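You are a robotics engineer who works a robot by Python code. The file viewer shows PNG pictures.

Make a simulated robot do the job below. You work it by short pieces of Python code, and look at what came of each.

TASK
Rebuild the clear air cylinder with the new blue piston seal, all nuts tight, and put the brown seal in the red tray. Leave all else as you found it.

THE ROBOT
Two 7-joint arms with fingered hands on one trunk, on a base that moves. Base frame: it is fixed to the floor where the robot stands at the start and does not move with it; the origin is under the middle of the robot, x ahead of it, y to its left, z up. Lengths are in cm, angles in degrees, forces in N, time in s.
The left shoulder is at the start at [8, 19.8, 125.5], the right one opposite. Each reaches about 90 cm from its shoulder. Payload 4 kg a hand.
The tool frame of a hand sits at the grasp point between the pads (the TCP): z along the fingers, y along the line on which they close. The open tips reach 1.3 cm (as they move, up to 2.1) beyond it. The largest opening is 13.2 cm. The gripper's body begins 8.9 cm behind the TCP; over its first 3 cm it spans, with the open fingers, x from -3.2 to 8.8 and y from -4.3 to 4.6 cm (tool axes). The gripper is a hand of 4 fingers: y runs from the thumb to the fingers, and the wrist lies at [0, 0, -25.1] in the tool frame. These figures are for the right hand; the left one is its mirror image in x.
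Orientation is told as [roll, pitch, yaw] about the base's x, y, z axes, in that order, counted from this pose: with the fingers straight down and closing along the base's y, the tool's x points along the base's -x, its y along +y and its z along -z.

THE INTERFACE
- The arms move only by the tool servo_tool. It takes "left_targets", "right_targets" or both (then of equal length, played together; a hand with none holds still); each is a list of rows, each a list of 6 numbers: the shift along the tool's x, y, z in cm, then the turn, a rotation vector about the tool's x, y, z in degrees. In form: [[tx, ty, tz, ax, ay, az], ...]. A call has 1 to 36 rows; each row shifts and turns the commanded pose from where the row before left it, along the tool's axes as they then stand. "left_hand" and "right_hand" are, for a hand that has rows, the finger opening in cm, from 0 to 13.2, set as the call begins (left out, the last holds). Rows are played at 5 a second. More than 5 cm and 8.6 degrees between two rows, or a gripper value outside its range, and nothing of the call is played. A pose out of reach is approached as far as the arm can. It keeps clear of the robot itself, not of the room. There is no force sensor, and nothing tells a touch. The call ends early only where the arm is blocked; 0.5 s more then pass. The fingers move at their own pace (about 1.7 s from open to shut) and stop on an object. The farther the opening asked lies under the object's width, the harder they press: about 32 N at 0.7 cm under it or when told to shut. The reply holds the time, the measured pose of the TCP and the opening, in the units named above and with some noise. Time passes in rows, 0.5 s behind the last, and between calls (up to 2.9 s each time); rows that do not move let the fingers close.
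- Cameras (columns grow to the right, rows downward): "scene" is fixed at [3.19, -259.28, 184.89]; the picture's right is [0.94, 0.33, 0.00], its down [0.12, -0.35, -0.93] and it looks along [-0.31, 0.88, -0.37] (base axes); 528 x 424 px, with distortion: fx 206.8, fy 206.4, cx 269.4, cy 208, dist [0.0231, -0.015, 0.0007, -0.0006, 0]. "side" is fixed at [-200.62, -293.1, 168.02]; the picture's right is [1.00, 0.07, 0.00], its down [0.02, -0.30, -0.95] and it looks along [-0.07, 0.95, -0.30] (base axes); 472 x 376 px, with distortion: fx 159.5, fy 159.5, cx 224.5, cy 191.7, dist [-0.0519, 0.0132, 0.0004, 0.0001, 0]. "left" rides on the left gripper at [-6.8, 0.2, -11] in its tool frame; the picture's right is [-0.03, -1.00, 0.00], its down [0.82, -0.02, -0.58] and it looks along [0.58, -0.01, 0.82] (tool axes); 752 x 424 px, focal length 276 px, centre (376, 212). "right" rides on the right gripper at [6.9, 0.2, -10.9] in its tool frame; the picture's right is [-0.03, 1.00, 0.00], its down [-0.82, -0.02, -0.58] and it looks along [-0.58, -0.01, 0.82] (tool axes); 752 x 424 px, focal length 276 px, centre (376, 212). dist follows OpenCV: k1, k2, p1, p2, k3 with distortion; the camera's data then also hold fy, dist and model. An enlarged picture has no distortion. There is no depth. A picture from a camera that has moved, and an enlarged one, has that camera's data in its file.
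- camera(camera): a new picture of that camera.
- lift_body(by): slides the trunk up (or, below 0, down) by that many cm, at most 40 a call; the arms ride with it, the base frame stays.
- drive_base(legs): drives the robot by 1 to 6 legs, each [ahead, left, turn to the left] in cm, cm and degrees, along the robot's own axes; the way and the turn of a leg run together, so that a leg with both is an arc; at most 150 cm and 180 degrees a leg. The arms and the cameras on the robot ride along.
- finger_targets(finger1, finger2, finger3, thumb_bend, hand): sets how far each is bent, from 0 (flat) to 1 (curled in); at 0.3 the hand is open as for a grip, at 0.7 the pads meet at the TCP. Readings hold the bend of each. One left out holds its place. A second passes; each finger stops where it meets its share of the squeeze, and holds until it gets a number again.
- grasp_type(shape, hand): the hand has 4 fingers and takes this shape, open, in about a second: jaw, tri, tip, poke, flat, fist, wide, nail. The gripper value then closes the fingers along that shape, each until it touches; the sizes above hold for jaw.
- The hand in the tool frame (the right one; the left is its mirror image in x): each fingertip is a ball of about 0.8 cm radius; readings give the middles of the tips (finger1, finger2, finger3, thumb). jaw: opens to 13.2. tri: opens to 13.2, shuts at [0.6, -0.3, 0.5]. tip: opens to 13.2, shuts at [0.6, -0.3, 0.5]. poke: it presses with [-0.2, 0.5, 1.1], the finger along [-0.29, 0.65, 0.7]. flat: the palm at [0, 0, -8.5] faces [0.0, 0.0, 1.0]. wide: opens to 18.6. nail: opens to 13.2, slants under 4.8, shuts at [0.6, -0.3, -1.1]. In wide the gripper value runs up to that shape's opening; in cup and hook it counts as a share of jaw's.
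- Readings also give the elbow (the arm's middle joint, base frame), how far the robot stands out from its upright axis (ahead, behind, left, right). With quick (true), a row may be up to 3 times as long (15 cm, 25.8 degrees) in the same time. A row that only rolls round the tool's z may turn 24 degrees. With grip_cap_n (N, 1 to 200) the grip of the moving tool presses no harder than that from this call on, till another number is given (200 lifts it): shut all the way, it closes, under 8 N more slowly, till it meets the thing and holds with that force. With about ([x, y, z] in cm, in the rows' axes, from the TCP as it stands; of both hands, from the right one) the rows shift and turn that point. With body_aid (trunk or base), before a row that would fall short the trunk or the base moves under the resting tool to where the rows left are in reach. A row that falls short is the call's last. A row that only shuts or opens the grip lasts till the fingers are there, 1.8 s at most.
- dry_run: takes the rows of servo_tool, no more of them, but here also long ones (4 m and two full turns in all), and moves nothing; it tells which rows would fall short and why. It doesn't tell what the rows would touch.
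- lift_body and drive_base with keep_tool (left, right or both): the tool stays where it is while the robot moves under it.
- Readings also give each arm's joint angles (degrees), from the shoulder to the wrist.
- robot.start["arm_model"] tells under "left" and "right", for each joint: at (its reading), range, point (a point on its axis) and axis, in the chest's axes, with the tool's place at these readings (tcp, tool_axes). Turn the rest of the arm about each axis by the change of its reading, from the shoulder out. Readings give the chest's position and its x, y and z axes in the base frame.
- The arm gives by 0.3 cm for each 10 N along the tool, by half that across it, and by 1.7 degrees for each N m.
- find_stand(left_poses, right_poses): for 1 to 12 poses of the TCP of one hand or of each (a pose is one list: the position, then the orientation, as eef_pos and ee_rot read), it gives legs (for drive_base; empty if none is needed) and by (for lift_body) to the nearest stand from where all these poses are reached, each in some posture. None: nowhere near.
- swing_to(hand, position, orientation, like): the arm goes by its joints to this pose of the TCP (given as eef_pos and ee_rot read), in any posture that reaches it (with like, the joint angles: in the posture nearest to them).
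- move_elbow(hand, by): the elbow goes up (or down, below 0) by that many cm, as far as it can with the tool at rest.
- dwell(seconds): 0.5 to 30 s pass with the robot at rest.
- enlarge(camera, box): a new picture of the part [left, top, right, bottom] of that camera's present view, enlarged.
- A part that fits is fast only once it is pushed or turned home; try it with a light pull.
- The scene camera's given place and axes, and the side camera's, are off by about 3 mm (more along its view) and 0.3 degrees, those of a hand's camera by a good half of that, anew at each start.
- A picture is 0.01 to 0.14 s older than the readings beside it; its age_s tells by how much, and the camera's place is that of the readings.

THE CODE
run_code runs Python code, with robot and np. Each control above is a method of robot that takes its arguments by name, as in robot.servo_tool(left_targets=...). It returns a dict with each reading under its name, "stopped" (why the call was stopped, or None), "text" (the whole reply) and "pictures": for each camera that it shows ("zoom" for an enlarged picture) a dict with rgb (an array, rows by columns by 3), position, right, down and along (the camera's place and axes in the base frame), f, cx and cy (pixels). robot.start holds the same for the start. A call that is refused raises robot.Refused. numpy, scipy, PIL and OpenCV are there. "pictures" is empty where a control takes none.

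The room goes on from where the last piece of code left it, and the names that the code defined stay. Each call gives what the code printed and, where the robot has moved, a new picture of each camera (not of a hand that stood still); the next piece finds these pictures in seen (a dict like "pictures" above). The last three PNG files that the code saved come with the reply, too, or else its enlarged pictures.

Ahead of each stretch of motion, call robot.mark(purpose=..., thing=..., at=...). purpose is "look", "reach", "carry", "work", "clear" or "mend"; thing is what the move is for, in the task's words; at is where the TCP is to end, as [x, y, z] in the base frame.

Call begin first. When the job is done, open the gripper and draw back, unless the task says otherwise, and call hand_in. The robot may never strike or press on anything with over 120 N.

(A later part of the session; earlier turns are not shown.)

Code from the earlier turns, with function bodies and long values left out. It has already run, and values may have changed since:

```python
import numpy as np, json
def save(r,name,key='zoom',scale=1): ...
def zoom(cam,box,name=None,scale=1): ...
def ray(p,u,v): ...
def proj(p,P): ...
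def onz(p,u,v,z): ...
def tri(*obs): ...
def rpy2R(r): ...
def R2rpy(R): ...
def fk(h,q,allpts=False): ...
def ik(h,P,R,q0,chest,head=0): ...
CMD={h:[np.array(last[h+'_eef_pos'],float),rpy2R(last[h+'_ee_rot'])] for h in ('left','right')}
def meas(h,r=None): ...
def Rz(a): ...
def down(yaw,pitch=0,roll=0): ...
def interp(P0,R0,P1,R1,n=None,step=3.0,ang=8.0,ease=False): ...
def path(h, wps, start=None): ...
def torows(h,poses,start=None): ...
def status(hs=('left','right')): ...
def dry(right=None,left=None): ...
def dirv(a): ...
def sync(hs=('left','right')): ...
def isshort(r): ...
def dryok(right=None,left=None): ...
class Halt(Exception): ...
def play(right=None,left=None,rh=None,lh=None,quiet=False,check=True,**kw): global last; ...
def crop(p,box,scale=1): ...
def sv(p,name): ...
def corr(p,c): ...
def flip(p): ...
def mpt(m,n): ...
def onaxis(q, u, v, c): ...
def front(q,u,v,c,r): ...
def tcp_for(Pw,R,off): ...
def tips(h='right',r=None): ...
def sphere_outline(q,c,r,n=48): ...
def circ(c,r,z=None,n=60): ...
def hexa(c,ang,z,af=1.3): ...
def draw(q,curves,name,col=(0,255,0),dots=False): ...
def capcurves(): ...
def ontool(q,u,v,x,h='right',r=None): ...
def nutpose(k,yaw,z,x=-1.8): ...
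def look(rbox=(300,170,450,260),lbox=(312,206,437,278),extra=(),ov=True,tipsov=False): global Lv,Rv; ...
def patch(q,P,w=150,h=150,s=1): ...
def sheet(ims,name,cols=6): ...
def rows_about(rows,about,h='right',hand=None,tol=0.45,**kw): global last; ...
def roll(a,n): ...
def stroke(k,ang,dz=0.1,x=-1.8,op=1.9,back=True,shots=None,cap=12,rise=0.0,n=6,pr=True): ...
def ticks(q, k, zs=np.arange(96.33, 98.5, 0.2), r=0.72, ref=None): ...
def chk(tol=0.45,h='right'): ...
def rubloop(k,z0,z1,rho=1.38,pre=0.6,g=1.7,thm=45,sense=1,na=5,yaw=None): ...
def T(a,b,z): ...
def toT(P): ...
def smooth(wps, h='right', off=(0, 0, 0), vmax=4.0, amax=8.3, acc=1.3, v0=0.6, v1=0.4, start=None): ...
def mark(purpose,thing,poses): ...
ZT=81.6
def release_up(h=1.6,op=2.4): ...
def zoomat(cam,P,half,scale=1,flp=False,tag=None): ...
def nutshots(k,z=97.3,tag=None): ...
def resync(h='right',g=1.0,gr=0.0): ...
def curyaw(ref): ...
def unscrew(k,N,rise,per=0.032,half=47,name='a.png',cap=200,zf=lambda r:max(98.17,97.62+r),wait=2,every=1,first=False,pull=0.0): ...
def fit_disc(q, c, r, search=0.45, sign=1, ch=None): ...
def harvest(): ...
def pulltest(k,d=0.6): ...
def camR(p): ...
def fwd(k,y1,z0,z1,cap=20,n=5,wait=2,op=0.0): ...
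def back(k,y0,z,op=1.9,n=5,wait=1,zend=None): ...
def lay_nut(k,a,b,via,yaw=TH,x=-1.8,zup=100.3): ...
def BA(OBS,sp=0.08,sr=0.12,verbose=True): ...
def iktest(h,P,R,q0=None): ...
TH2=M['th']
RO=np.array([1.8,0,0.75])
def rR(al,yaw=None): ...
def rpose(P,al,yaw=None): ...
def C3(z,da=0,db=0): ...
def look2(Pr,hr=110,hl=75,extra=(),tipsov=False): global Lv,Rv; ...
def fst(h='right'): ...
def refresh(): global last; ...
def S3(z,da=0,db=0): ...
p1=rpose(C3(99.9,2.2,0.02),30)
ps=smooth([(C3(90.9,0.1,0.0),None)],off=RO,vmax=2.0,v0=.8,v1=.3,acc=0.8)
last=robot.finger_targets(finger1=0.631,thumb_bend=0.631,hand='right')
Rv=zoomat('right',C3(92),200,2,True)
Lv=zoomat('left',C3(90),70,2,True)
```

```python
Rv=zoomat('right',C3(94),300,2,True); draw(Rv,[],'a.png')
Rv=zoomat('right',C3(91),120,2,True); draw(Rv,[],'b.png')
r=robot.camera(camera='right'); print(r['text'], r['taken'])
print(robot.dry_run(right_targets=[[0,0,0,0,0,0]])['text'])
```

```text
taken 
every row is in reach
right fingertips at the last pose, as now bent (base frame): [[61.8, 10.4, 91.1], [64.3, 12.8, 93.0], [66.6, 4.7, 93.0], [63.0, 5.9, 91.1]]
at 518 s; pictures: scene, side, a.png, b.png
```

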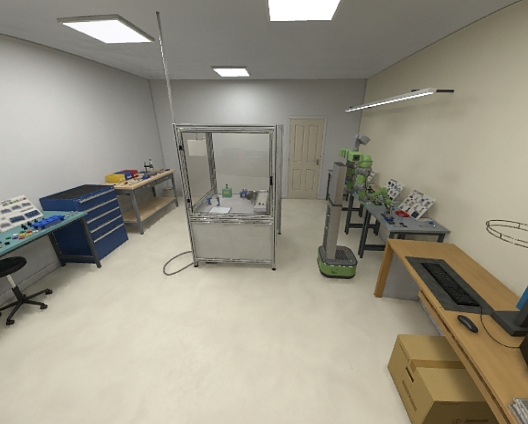

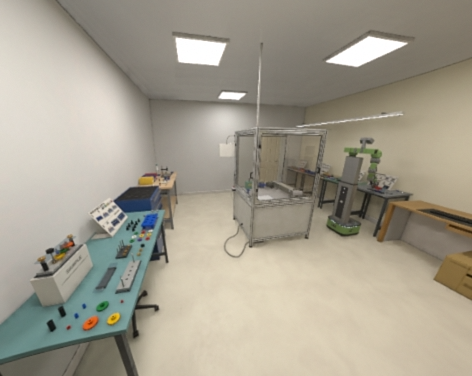

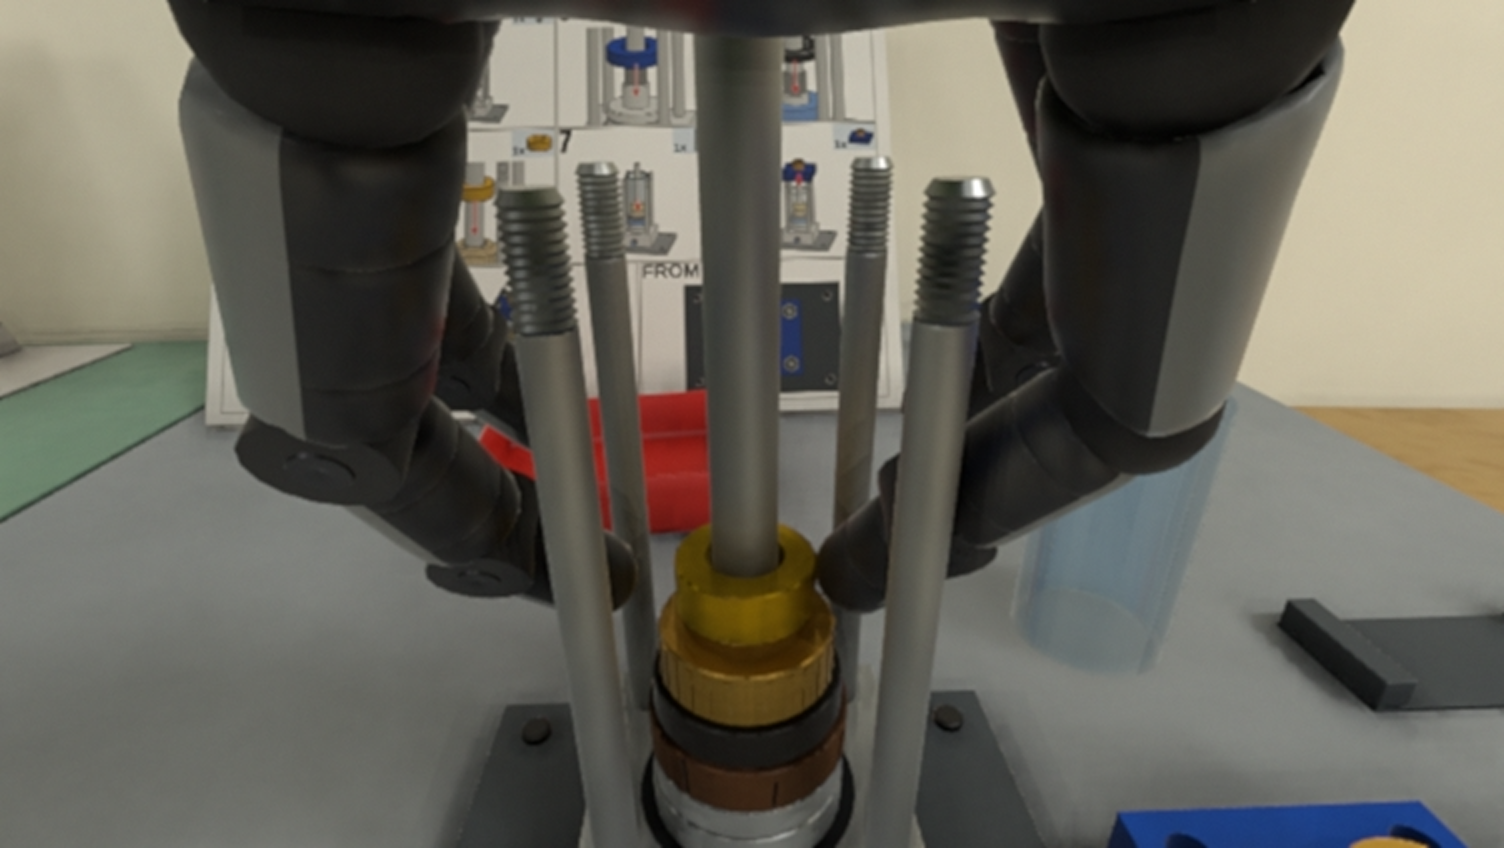

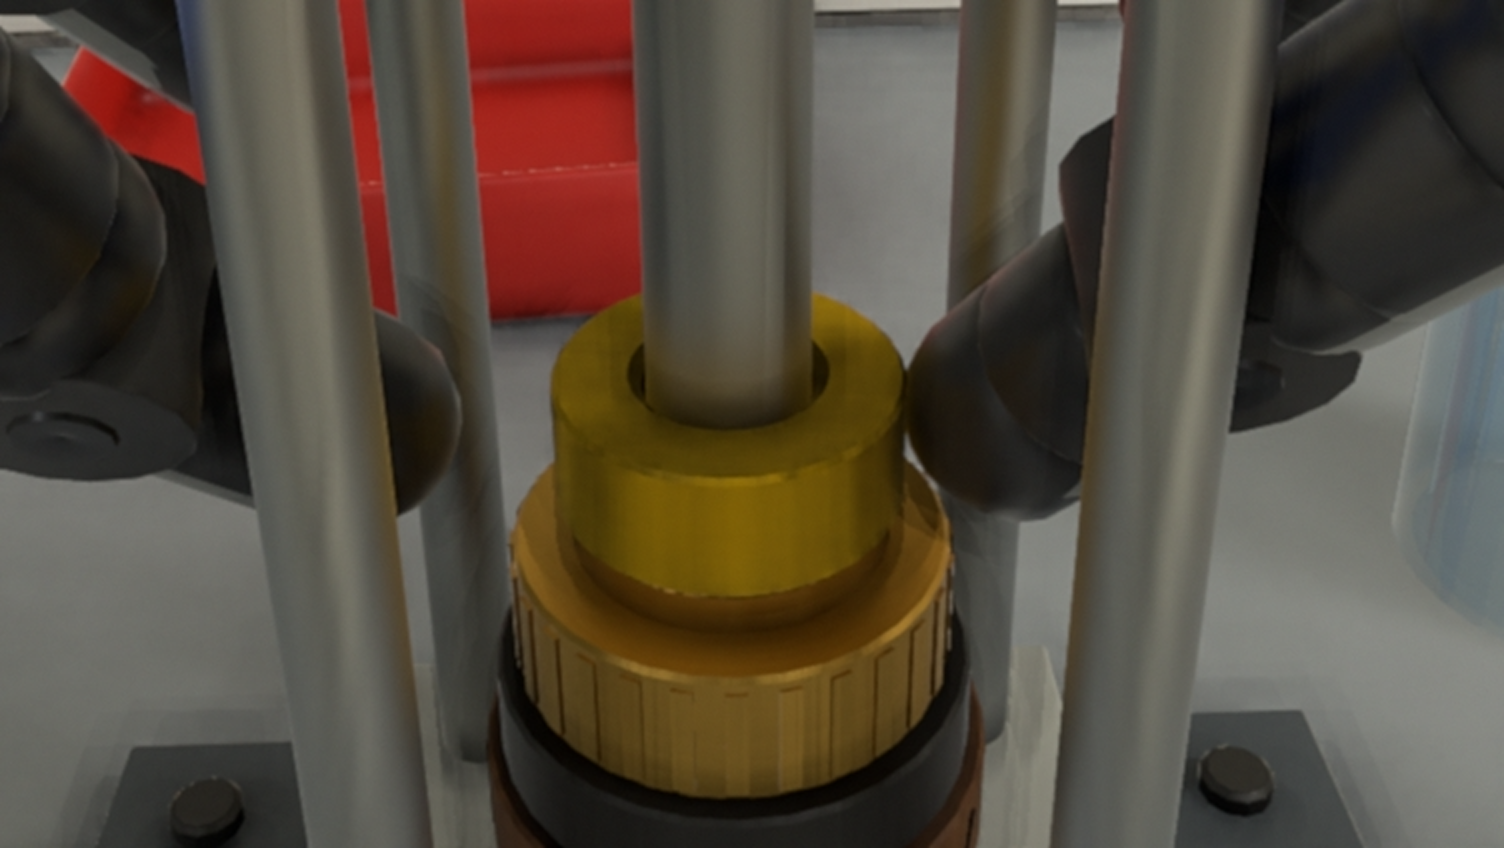

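```python
last=robot.dwell(seconds=1.0); fst()
Rv=zoomat('right',C3(91),120,2,True); draw(Rv,[],'b.png')
```

```text
open 2.5 bend [0.63, 0.49, 0.49, 0.63] tips [[1.75, 2.01, 0.49], [-1.83, 4.29, 0.44], [-1.77, -4.18, 0.44], [1.97, -1.97, 0.61]]
right t 519.4 pos [63.78  8.25 92.66] rot [0.3, -30.0, 15.9] open 2.5 err [0.08 0.04 0.21] [ 0.25  0.07 -0.07] q [-31.2, 0.0, 20.2, 83.4, 137.2, 92.6, 93.4]
at 519 s; pictures: scene, right, side, b.png
```

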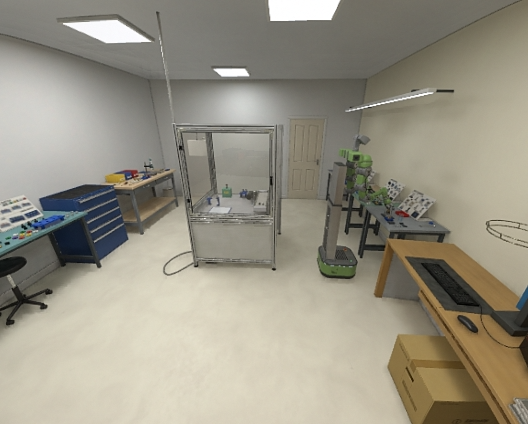

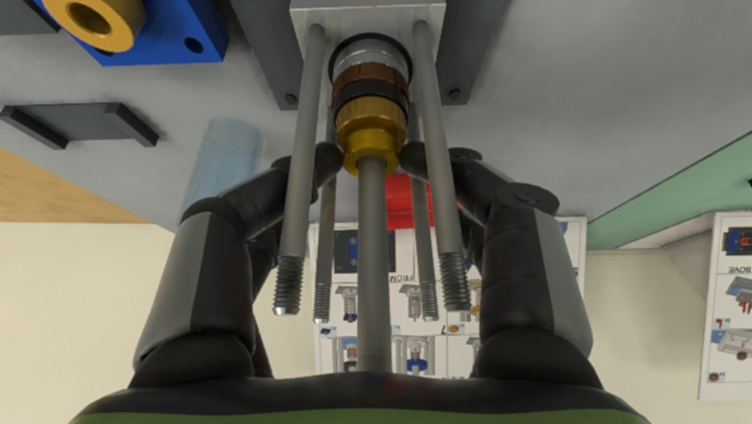

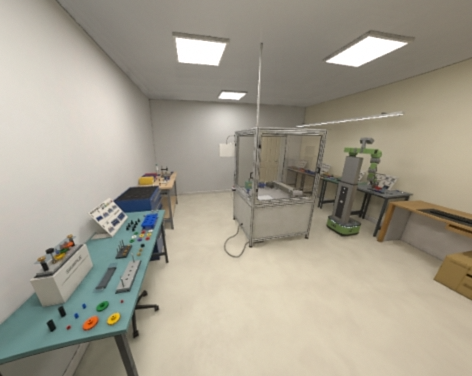

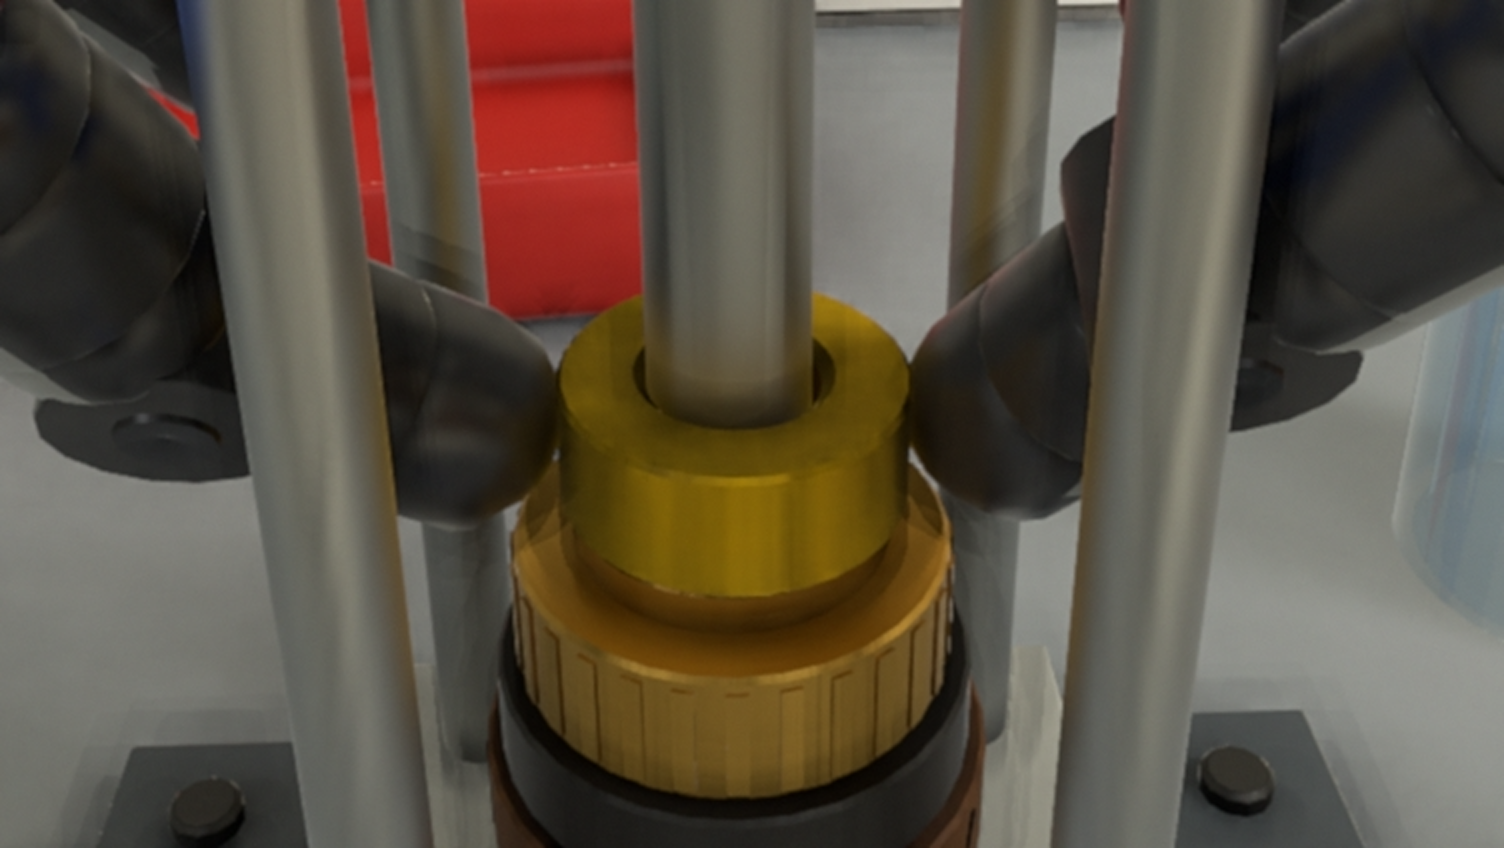

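```python
resync(g=0.7,gr=0.6)
def pin(h='right',off=None): return CMD[h][0]+CMD[h][1]@(RO if off is None else off)
P0=pin(); print(toT(P0), (P0-C3(0)).round(2))
YREF=(P0.copy(),zoomat('right',P0,120,2,True))
ps=smooth([(P0+[0,0,8.2],None)],off=RO,vmax=1.6,v0=.3,v1=.6,acc=0.5)
mark('carry','yellow ring',ps)
play(right=ps); fst()
Rv=zoomat('right',pin(),120,2,True); draw(Rv,[],'a.png')
Lv=zoomat('left',C3(94),130,2,True); draw(Lv,[],'b.png')
```

```text
[12.87 34.7  91.05] [ 0.15  0.06 91.05]
right t 521.5 pos [ 63.55   8.13 100.76] rot [0.3, -30.0, 15.9] open 2.37 err [-0.21 -0.11 -0.04] [ 0.1   0.03 -0.03] q [-31.3, -1.2, 29.3, 88.5, 129.9, 109.5, 82.4]
open 2.37 bend [0.63, 0.49, 0.49, 0.63] tips [[1.85, 1.88, 0.54], [-1.83, 4.29, 0.44], [-1.77, -4.18, 0.44], [1.6, -2.03, 0.6]]
right t 521.5 pos [ 63.55   8.13 100.76] rot [0.3, -30.0, 15.9] open 2.37 err [-0.21 -0.11 -0.04] [ 0.1   0.03 -0.03] q [-31.3, -1.2, 29.3, 88.5, 129.9, 109.5, 82.4]
at 521 s; pictures: scene, right, side, a.png, b.png
```

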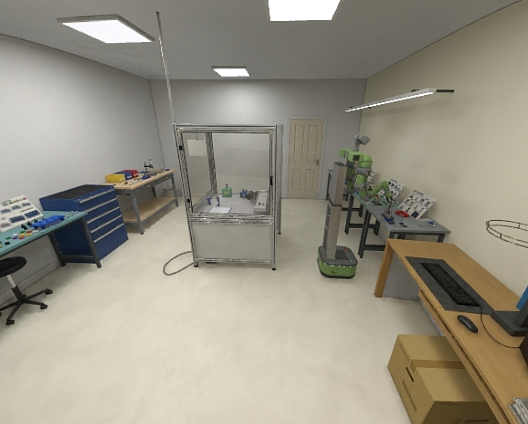

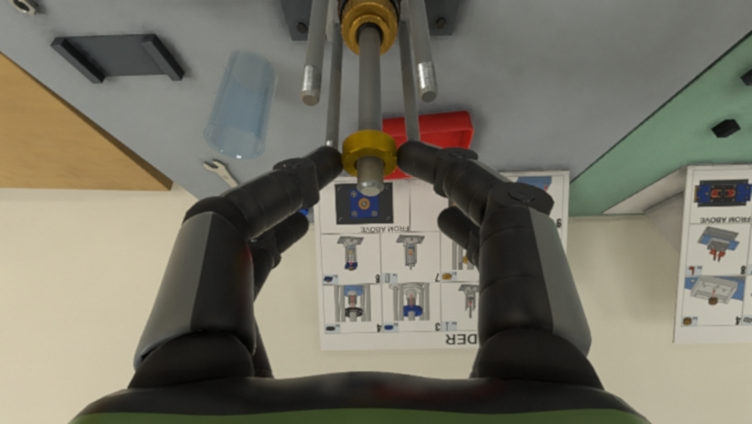

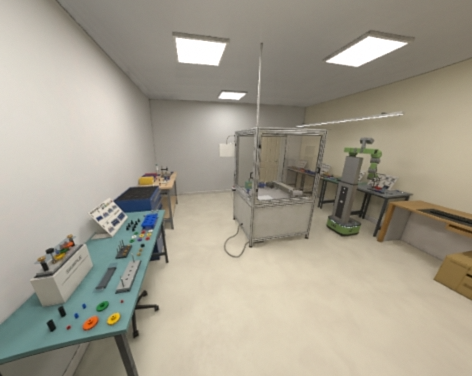

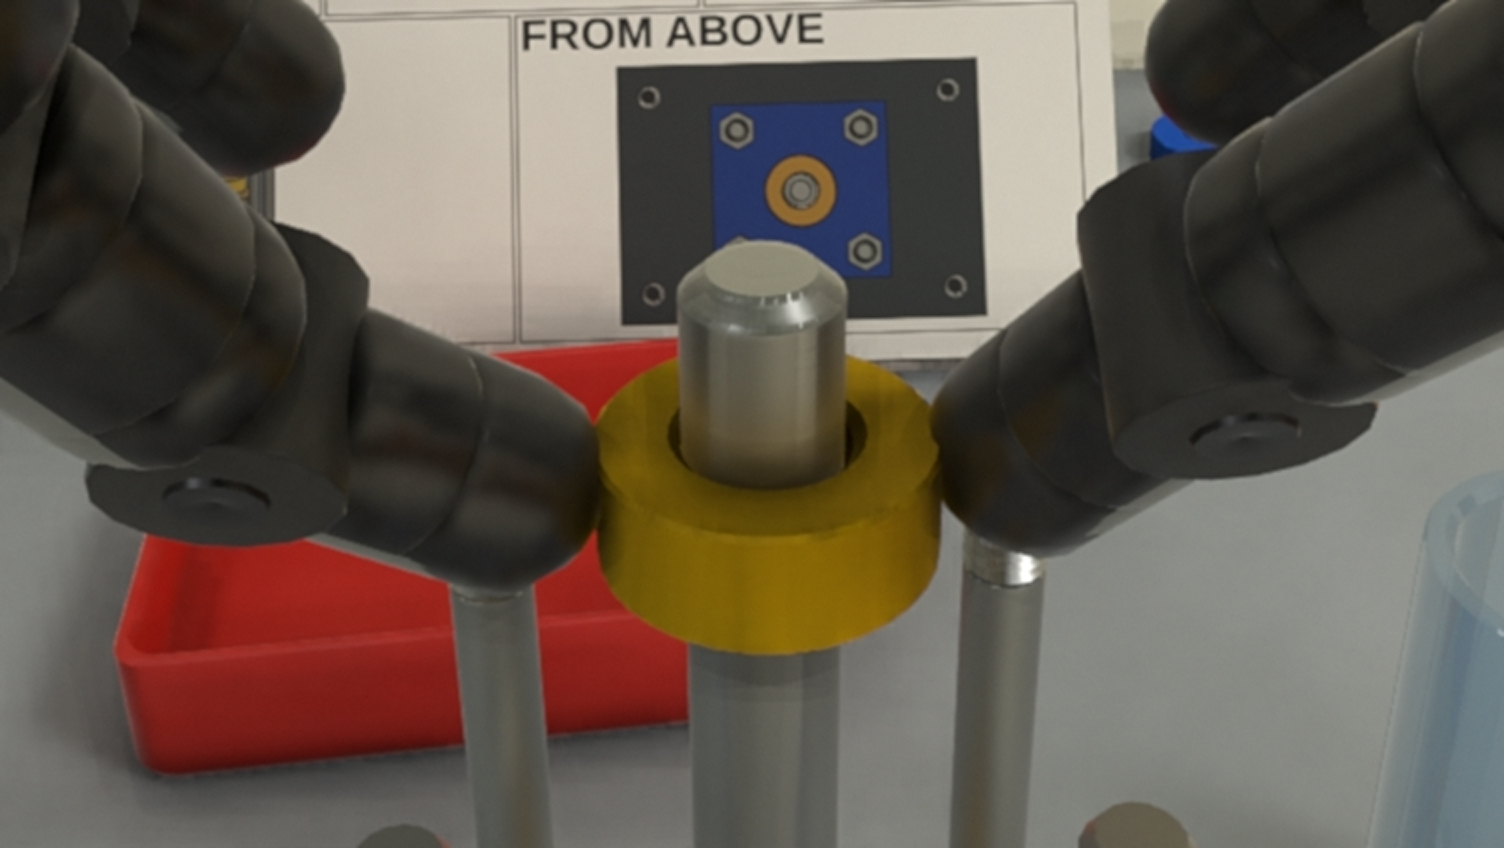

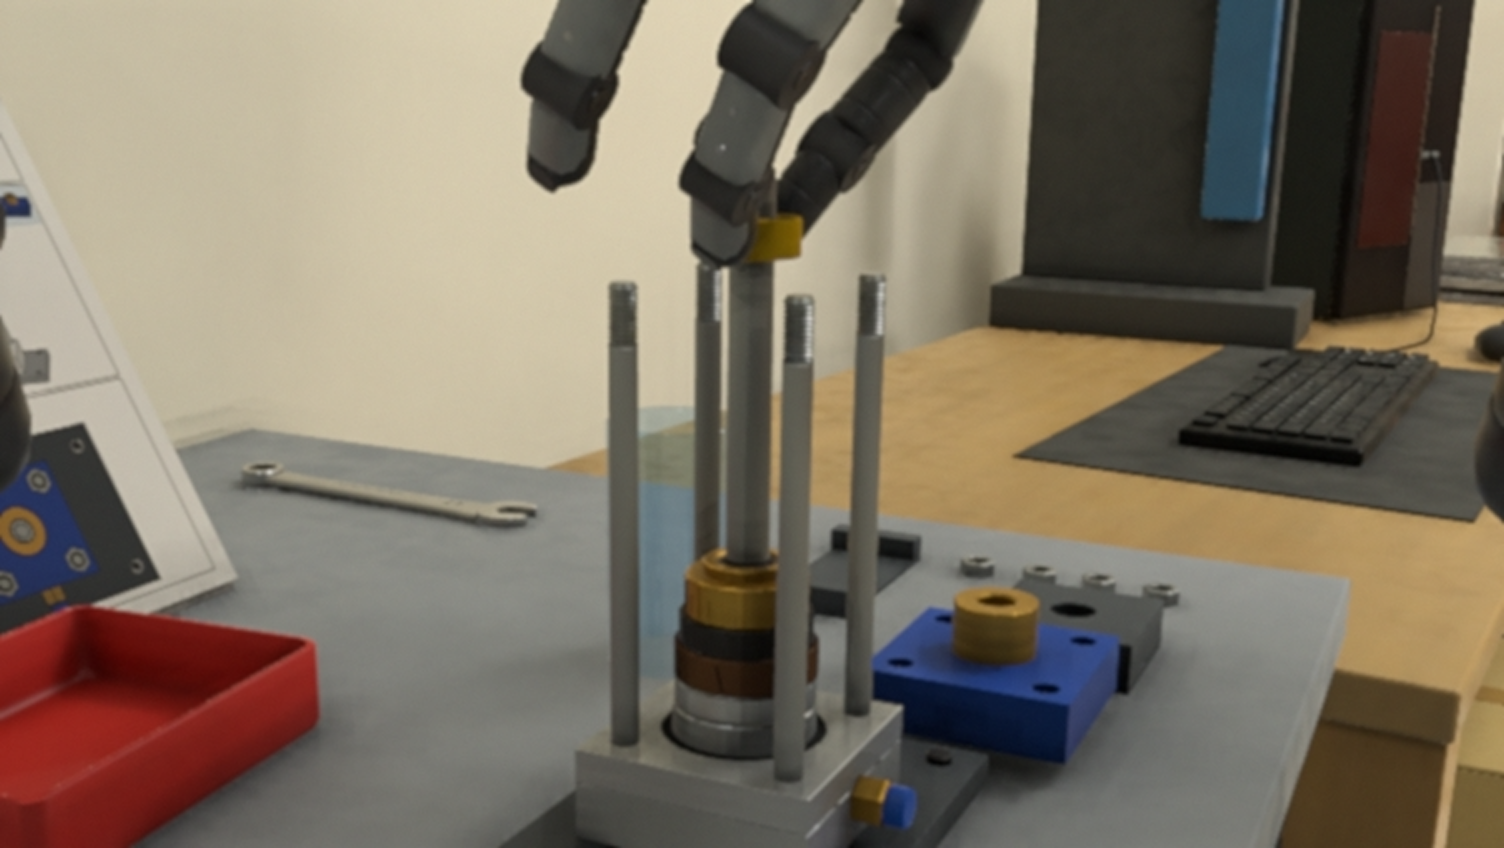

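```python
YPOS=(18.5,47.5)
P0=pin()
ps=smooth([(P0+[0,0,2.9],None),(C3(102.9,0.8,3.0),None),(T(16,44.5,101),None),(T(18.2,47.3,93),None),(T(*YPOS,86),None),(T(*YPOS,83.1),None)],off=RO,vmax=3.0,v0=.6,v1=.35,acc=0.9)
print([toT(P+R@RO).round(1).tolist() for P,R in ps])
mark('carry','yellow ring',ps)
play(right=ps); fst()
Rv=zoomat('right',pin(),120,2,True); draw(Rv,[],'a.png')
Lv=zoomat('left',T(*YPOS,82.5),70,2,True); draw(Lv,[circ(T(*YPOS,ZT),1.3)],'b.png'); print(ZT)
```

```text
[[12.9, 34.7, 100.2], [12.9, 34.7, 102.0], [13.3, 36.8, 102.8], [14.1, 39.5, 102.7], [15.0, 42.1, 102.1], [16.0, 44.5, 101.0], [16.9, 45.9, 98.8], [17.7, 46.8, 96.2], [18.2, 47.3, 93.5], [18.4, 47.4, 90.7], [18.5, 47.5, 88.2], [18.5, 47.5, 86.2], [18.5, 47.5, 84.7], [18.5, 47.5, 83.7], [18.5, 47.5, 83.1]]
right t 525.0 pos [65.53 22.15 84.66] rot [0.3, -30.0, 15.9] open 2.49 err [-0.03  0.04  0.01] [ 0.1   0.03 -0.03] q [-40.2, 37.5, -1.8, 40.6, 139.5, 63.8, 122.9]
open 2.49 bend [0.63, 0.49, 0.49, 0.62] tips [[1.8, 1.97, 0.6], [-1.83, 4.29, 0.44], [-1.77, -4.18, 0.44], [1.9, -2.08, 0.43]]
right t 525.0 pos [65.53 22.15 84.66] rot [0.3, -30.0, 15.9] open 2.49 err [-0.03  0.04  0.01] [ 0.1   0.03 -0.03] q [-40.2, 37.5, -1.8, 40.6, 139.5, 63.8, 122.9]
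81.6
at 525 s; pictures: scene, right, side, a.png, b.png
```

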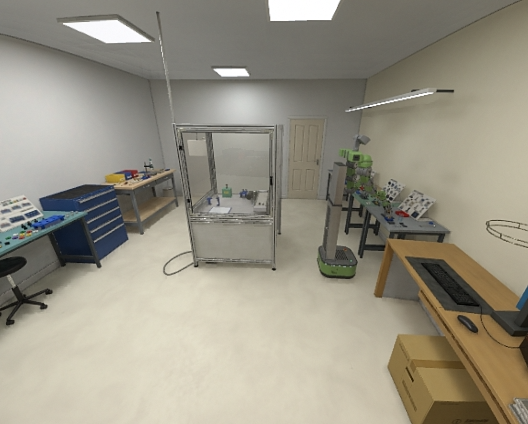

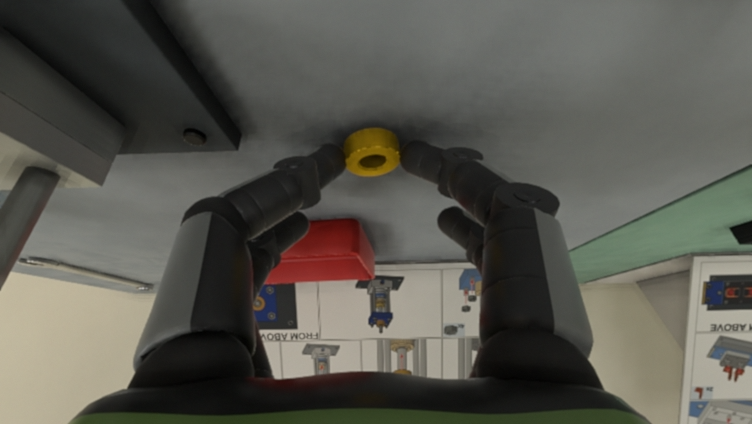

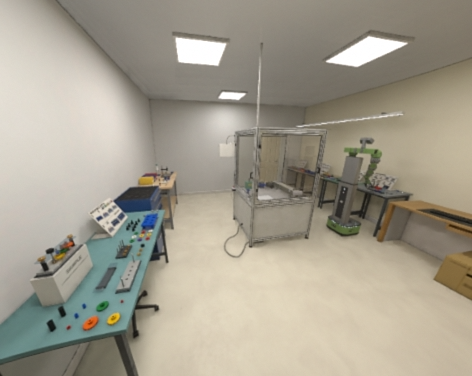

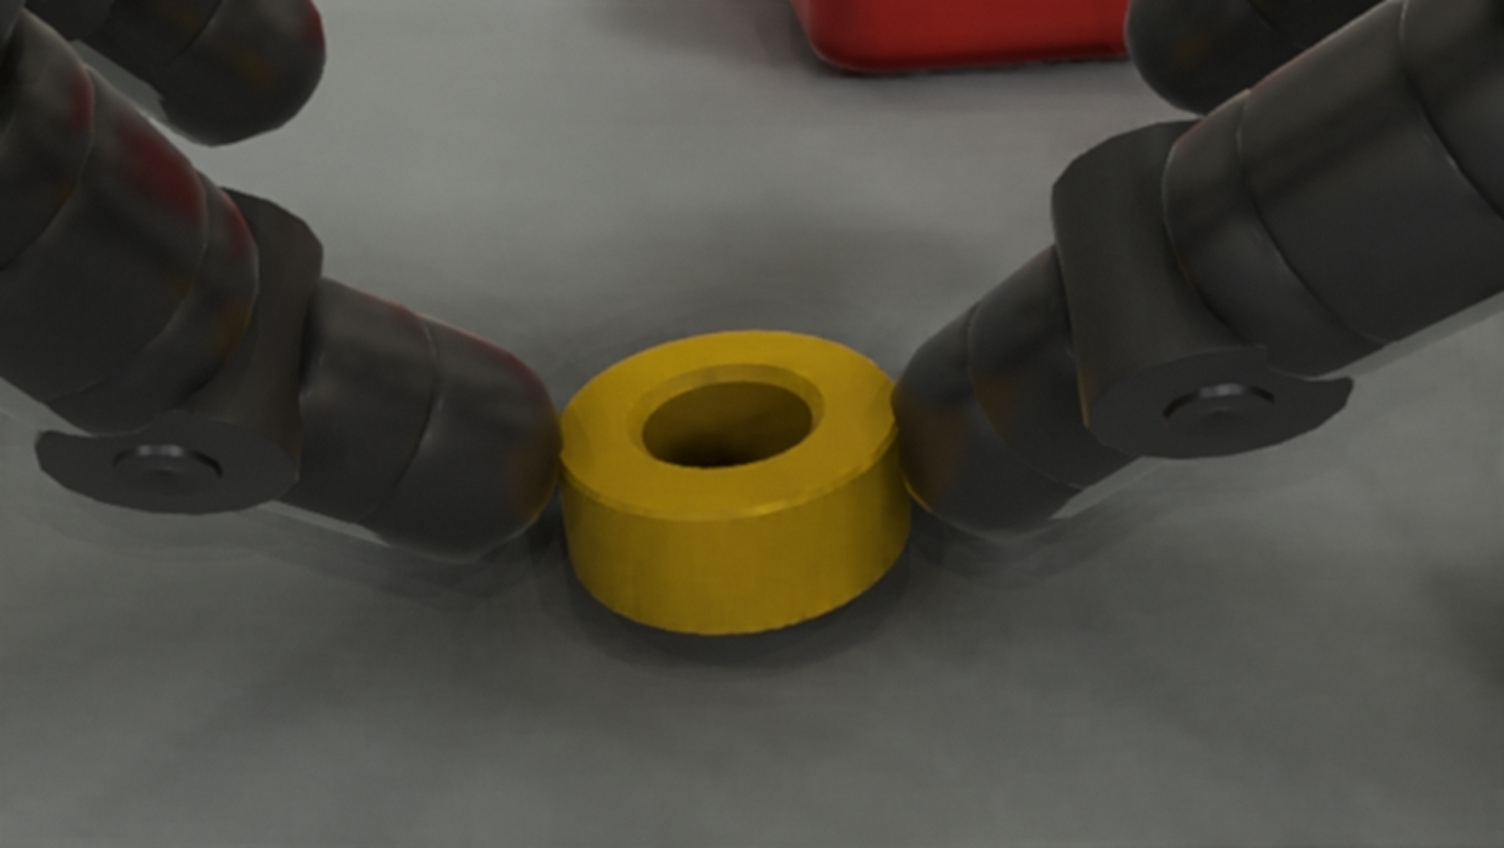

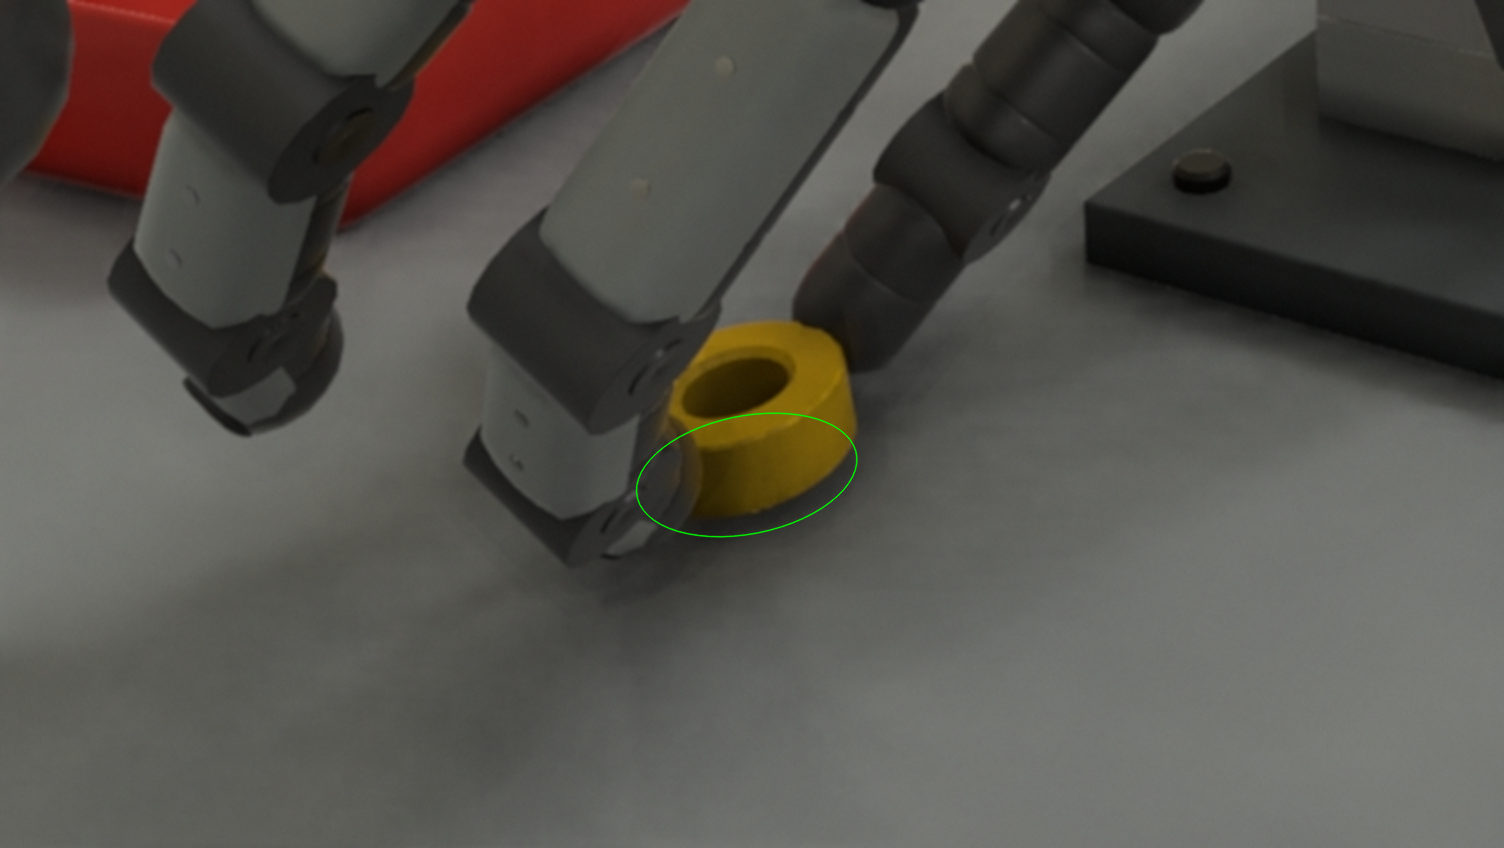

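```python
ps=[rpose(T(*YPOS,z),30) for z in (82.85,82.68)]
mark('carry','yellow ring',ps); play(right=ps,quiet=True)
YLAY=(pin().copy(),zoomat('right',pin(),120,2,True))
mark('clear','yellow ring',ps)
play(right=[ps[-1]]*4,rh=6.9,quiet=True); fst()
Rv=zoomat('right',pin(),120,2,True); draw(Rv,[],'c.png'); YLAY2=Rv
assert last['right_opening']>3.0
ps=smooth([(T(17.8,47.5,85.5),rR(31)),(T(11,47,90.5),rR(40)),(T(4.8,42.5,92.5),rR(48)),(T(4.0,36.5,92.5),rR(50)),(C3(91.6,-6.5),rR(50))],off=RO,vmax=3.2,v0=.4,v1=.5,acc=0.9)
print([toT(P+R@RO).round(1).tolist() for P,R in ps])
mark('reach','knurled nut',ps)
play(right=ps,rh=7.0); fst()
Rv=zoomat('right',C3(92),250,2,True); draw(Rv,[np.array([C3(86),C3(100.6)])]+[sphere_outline(Rv,t,.7) for t in tips()],'a.png')
Lv=zoomat('left',C3(94,-3),130,2,True); draw(Lv,[],'b.png')
```

```text
open 8.34 bend [0.44, 0.43, 0.42, 0.47] tips [[1.81, 5.04, 0.43], [-1.82, 5.35, 0.48], [-1.72, -5.32, 0.53], [1.85, -5.08, 0.33]]
right t 527.6 pos [65.52 22.09 84.18] rot [0.0, -30.2, 16.3] open 8.34 err [-0.04 -0.02 -0.05] [ 0.06 -0.19  0.18] q [-40.3, 38.6, -2.6, 39.1, 139.5, 62.4, 123.7]
[[18.4, 47.5, 83.5], [18.0, 47.5, 85.1], [16.6, 47.5, 87.1], [14.2, 47.4, 88.9], [11.5, 47.1, 90.3], [8.9, 46.2, 91.4], [6.4, 44.6, 92.1], [4.7, 42.2, 92.5], [4.1, 39.5, 92.5], [3.9, 37.2, 92.5], [4.6, 35.7, 92.3], [5.6, 35.0, 91.9], [6.2, 34.7, 91.6]]
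right t 530.8 pos [56.64  6.18 93.49] rot [-0.1, -50.0, 16.2] open 6.92 err [-0.14 -0.01  0.03] [-0.06 -0.02  0.  ] q [-46.0, -17.4, 15.5, 99.6, 121.1, 75.0, 121.5]
open 6.92 bend [0.49, 0.49, 0.49, 0.49] tips [[1.79, 4.33, 0.42], [-1.79, 4.3, 0.56], [-1.78, -4.26, 0.52], [1.8, -4.36, 0.55]]
right t 530.8 pos [56.64  6.18 93.49] rot [-0.1, -50.0, 16.2] open 6.92 err [-0.14 -0.01  0.03] [-0.06 -0.02  0.  ] q [-46.0, -17.4, 15.5, 99.6, 121.1, 75.0, 121.5]
at 531 s; pictures: scene, right, side, c.png, a.png, b.png
```

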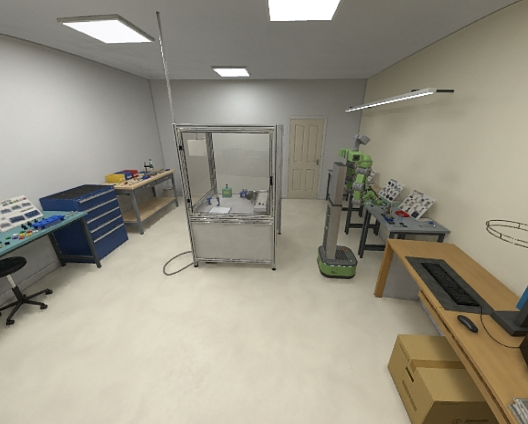

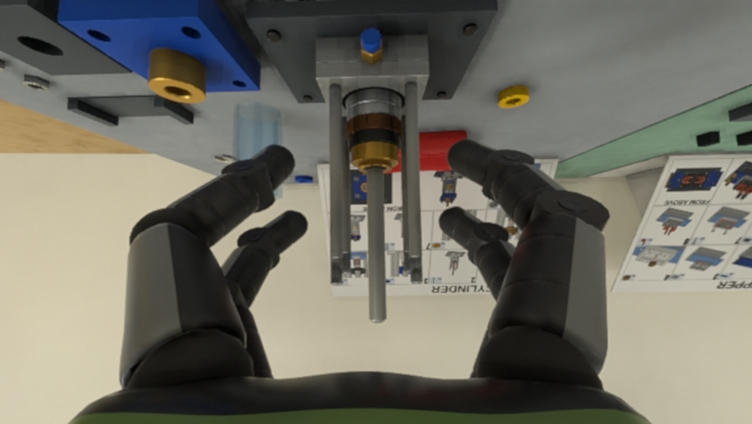

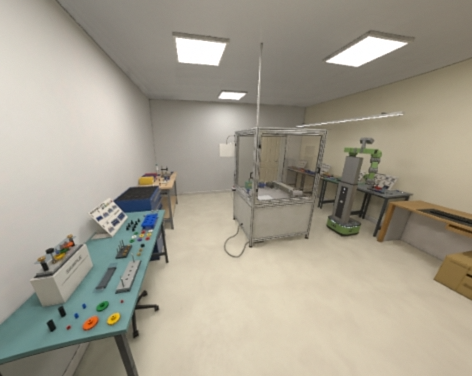

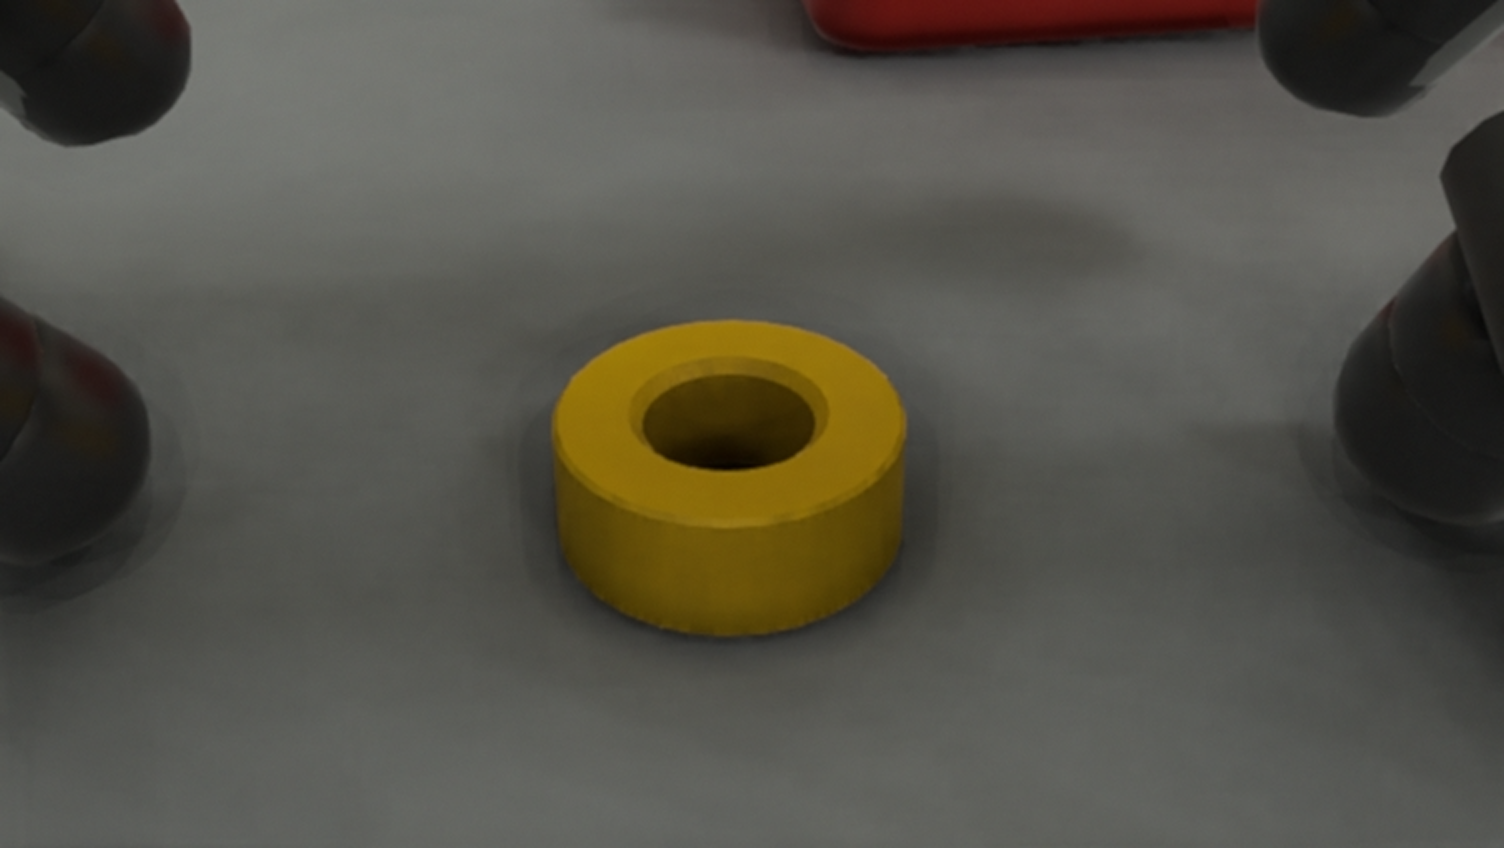

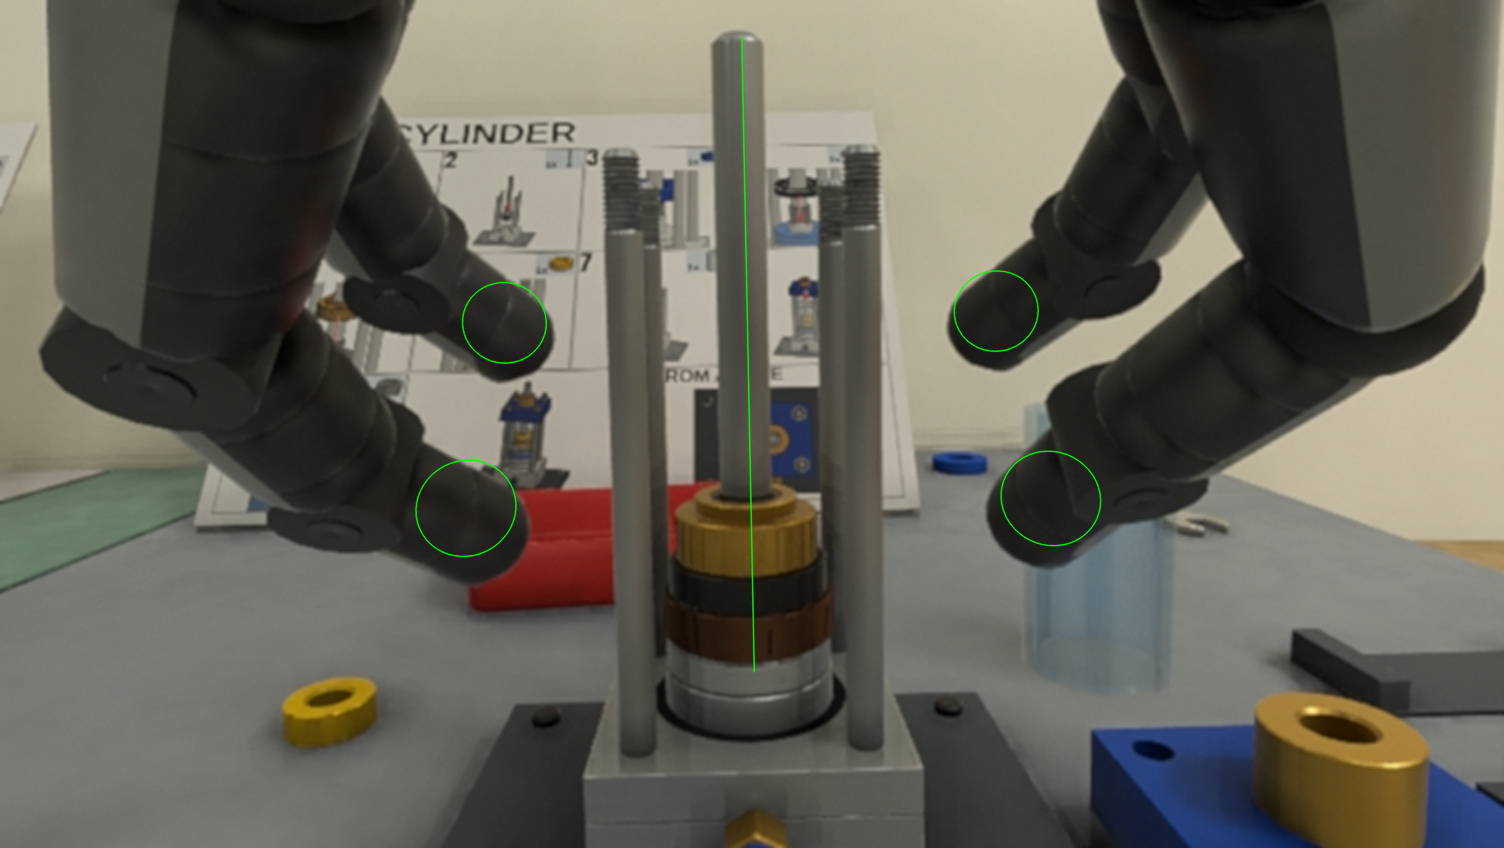

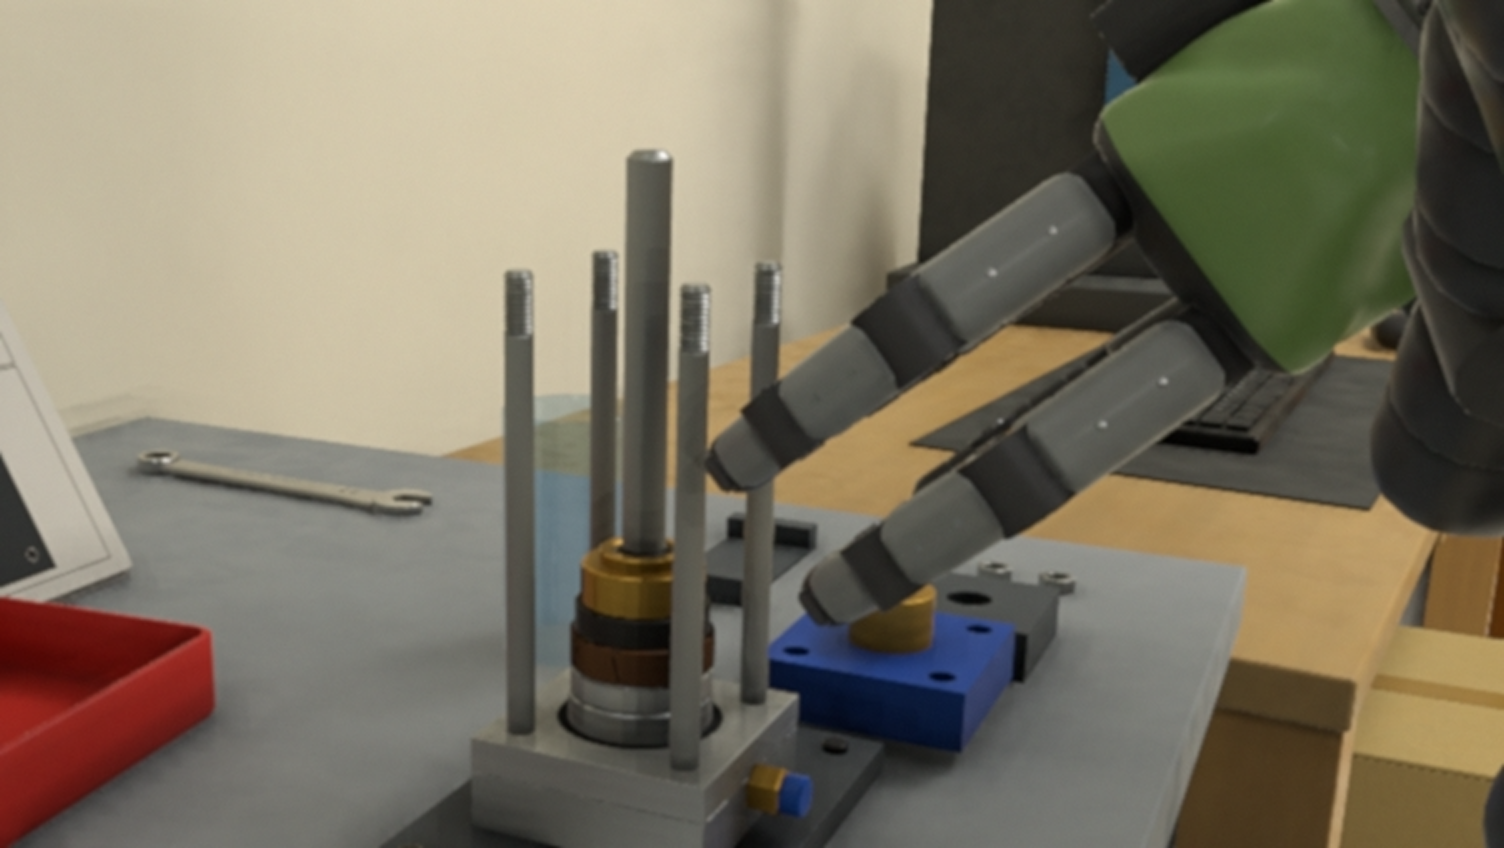

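```python
ps=smooth([(C3(90.3,-2.6,0.08),None),(C3(89.6,0.12,0.08),None)],off=RO,vmax=1.8,v0=.5,v1=.3,acc=0.8)
mark('reach','knurled nut',ps)
play(right=ps,grip_cap_n=200); fst(); print([toT(t).round(2) for t in tips()])
Rv=zoomat('right',C3(92),280,2,True); draw(Rv,[np.array([C3(86),C3(100.6)])],'a.png')
Lv=zoomat('left',C3(94,-2),120,2,True); draw(Lv,[],'b.png')
chest=np.array(last['chest position'])
qq=np.array(last['left_joint angles'])
for ps_ in (115,90,60,30,0,-30,-60,-75,-90):
    R=down(TH2+ps_,0); P=tcp_for(C3(99.8),R,RO); qq,e=iktest('left',P,R,qq); print(ps_,qq.round(0),round(e,2))
```

```text
right t 532.4 pos [63.06  7.99 91.39] rot [-0.1, -50.0, 16.2] open 6.92 err [-0.06 -0.14 -0.07] [-0.06 -0.02  0.  ] q [-37.8, -7.3, 12.9, 88.5, 127.6, 65.6, 119.6]
open 6.92 bend [0.49, 0.49, 0.49, 0.49] tips [[1.79, 4.33, 0.42], [-1.79, 4.3, 0.56], [-1.78, -4.26, 0.52], [1.8, -4.36, 0.55]]
right t 532.4 pos [63.06  7.99 91.39] rot [-0.1, -50.0, 16.2] open 6.92 err [-0.06 -0.14 -0.07] [-0.06 -0.02  0.  ] q [-37.8, -7.3, 12.9, 88.5, 127.6, 65.6, 119.6]
[array([12.5 , 38.98, 89.74]), array([14.91, 38.94, 92.4 ]), array([14.85, 30.38, 92.42]), array([12.57, 30.28, 89.66])]
115 [-21.  26.   5.  87. 106. 164. -28.] 0.0
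90 [-21.  26.   7.  83. 109. 160. -50.] 0.0
60 [-21.  27.  10.  79. 113. 156. -76.] 0.0
30 [ -21.   27.   13.   75.  116.  152. -103.] 0.0
0 [ -22.   26.   16.   71.  119.  149. -129.] 0.0
-30 [ -23.   25.   20.   68.  120.  147. -157.] 0.0
-60 [ -24.   11.   57.   34.  134.  128. -172.] 0.0
-75 [ -26.    8.   80.    2.  144.  108. -172.] 1.62
-90 [ -30.   -1.   87.    2.  144.  100. -172.] 6.7
at 532 s; pictures: scene, right, side, a.png, b.png
```

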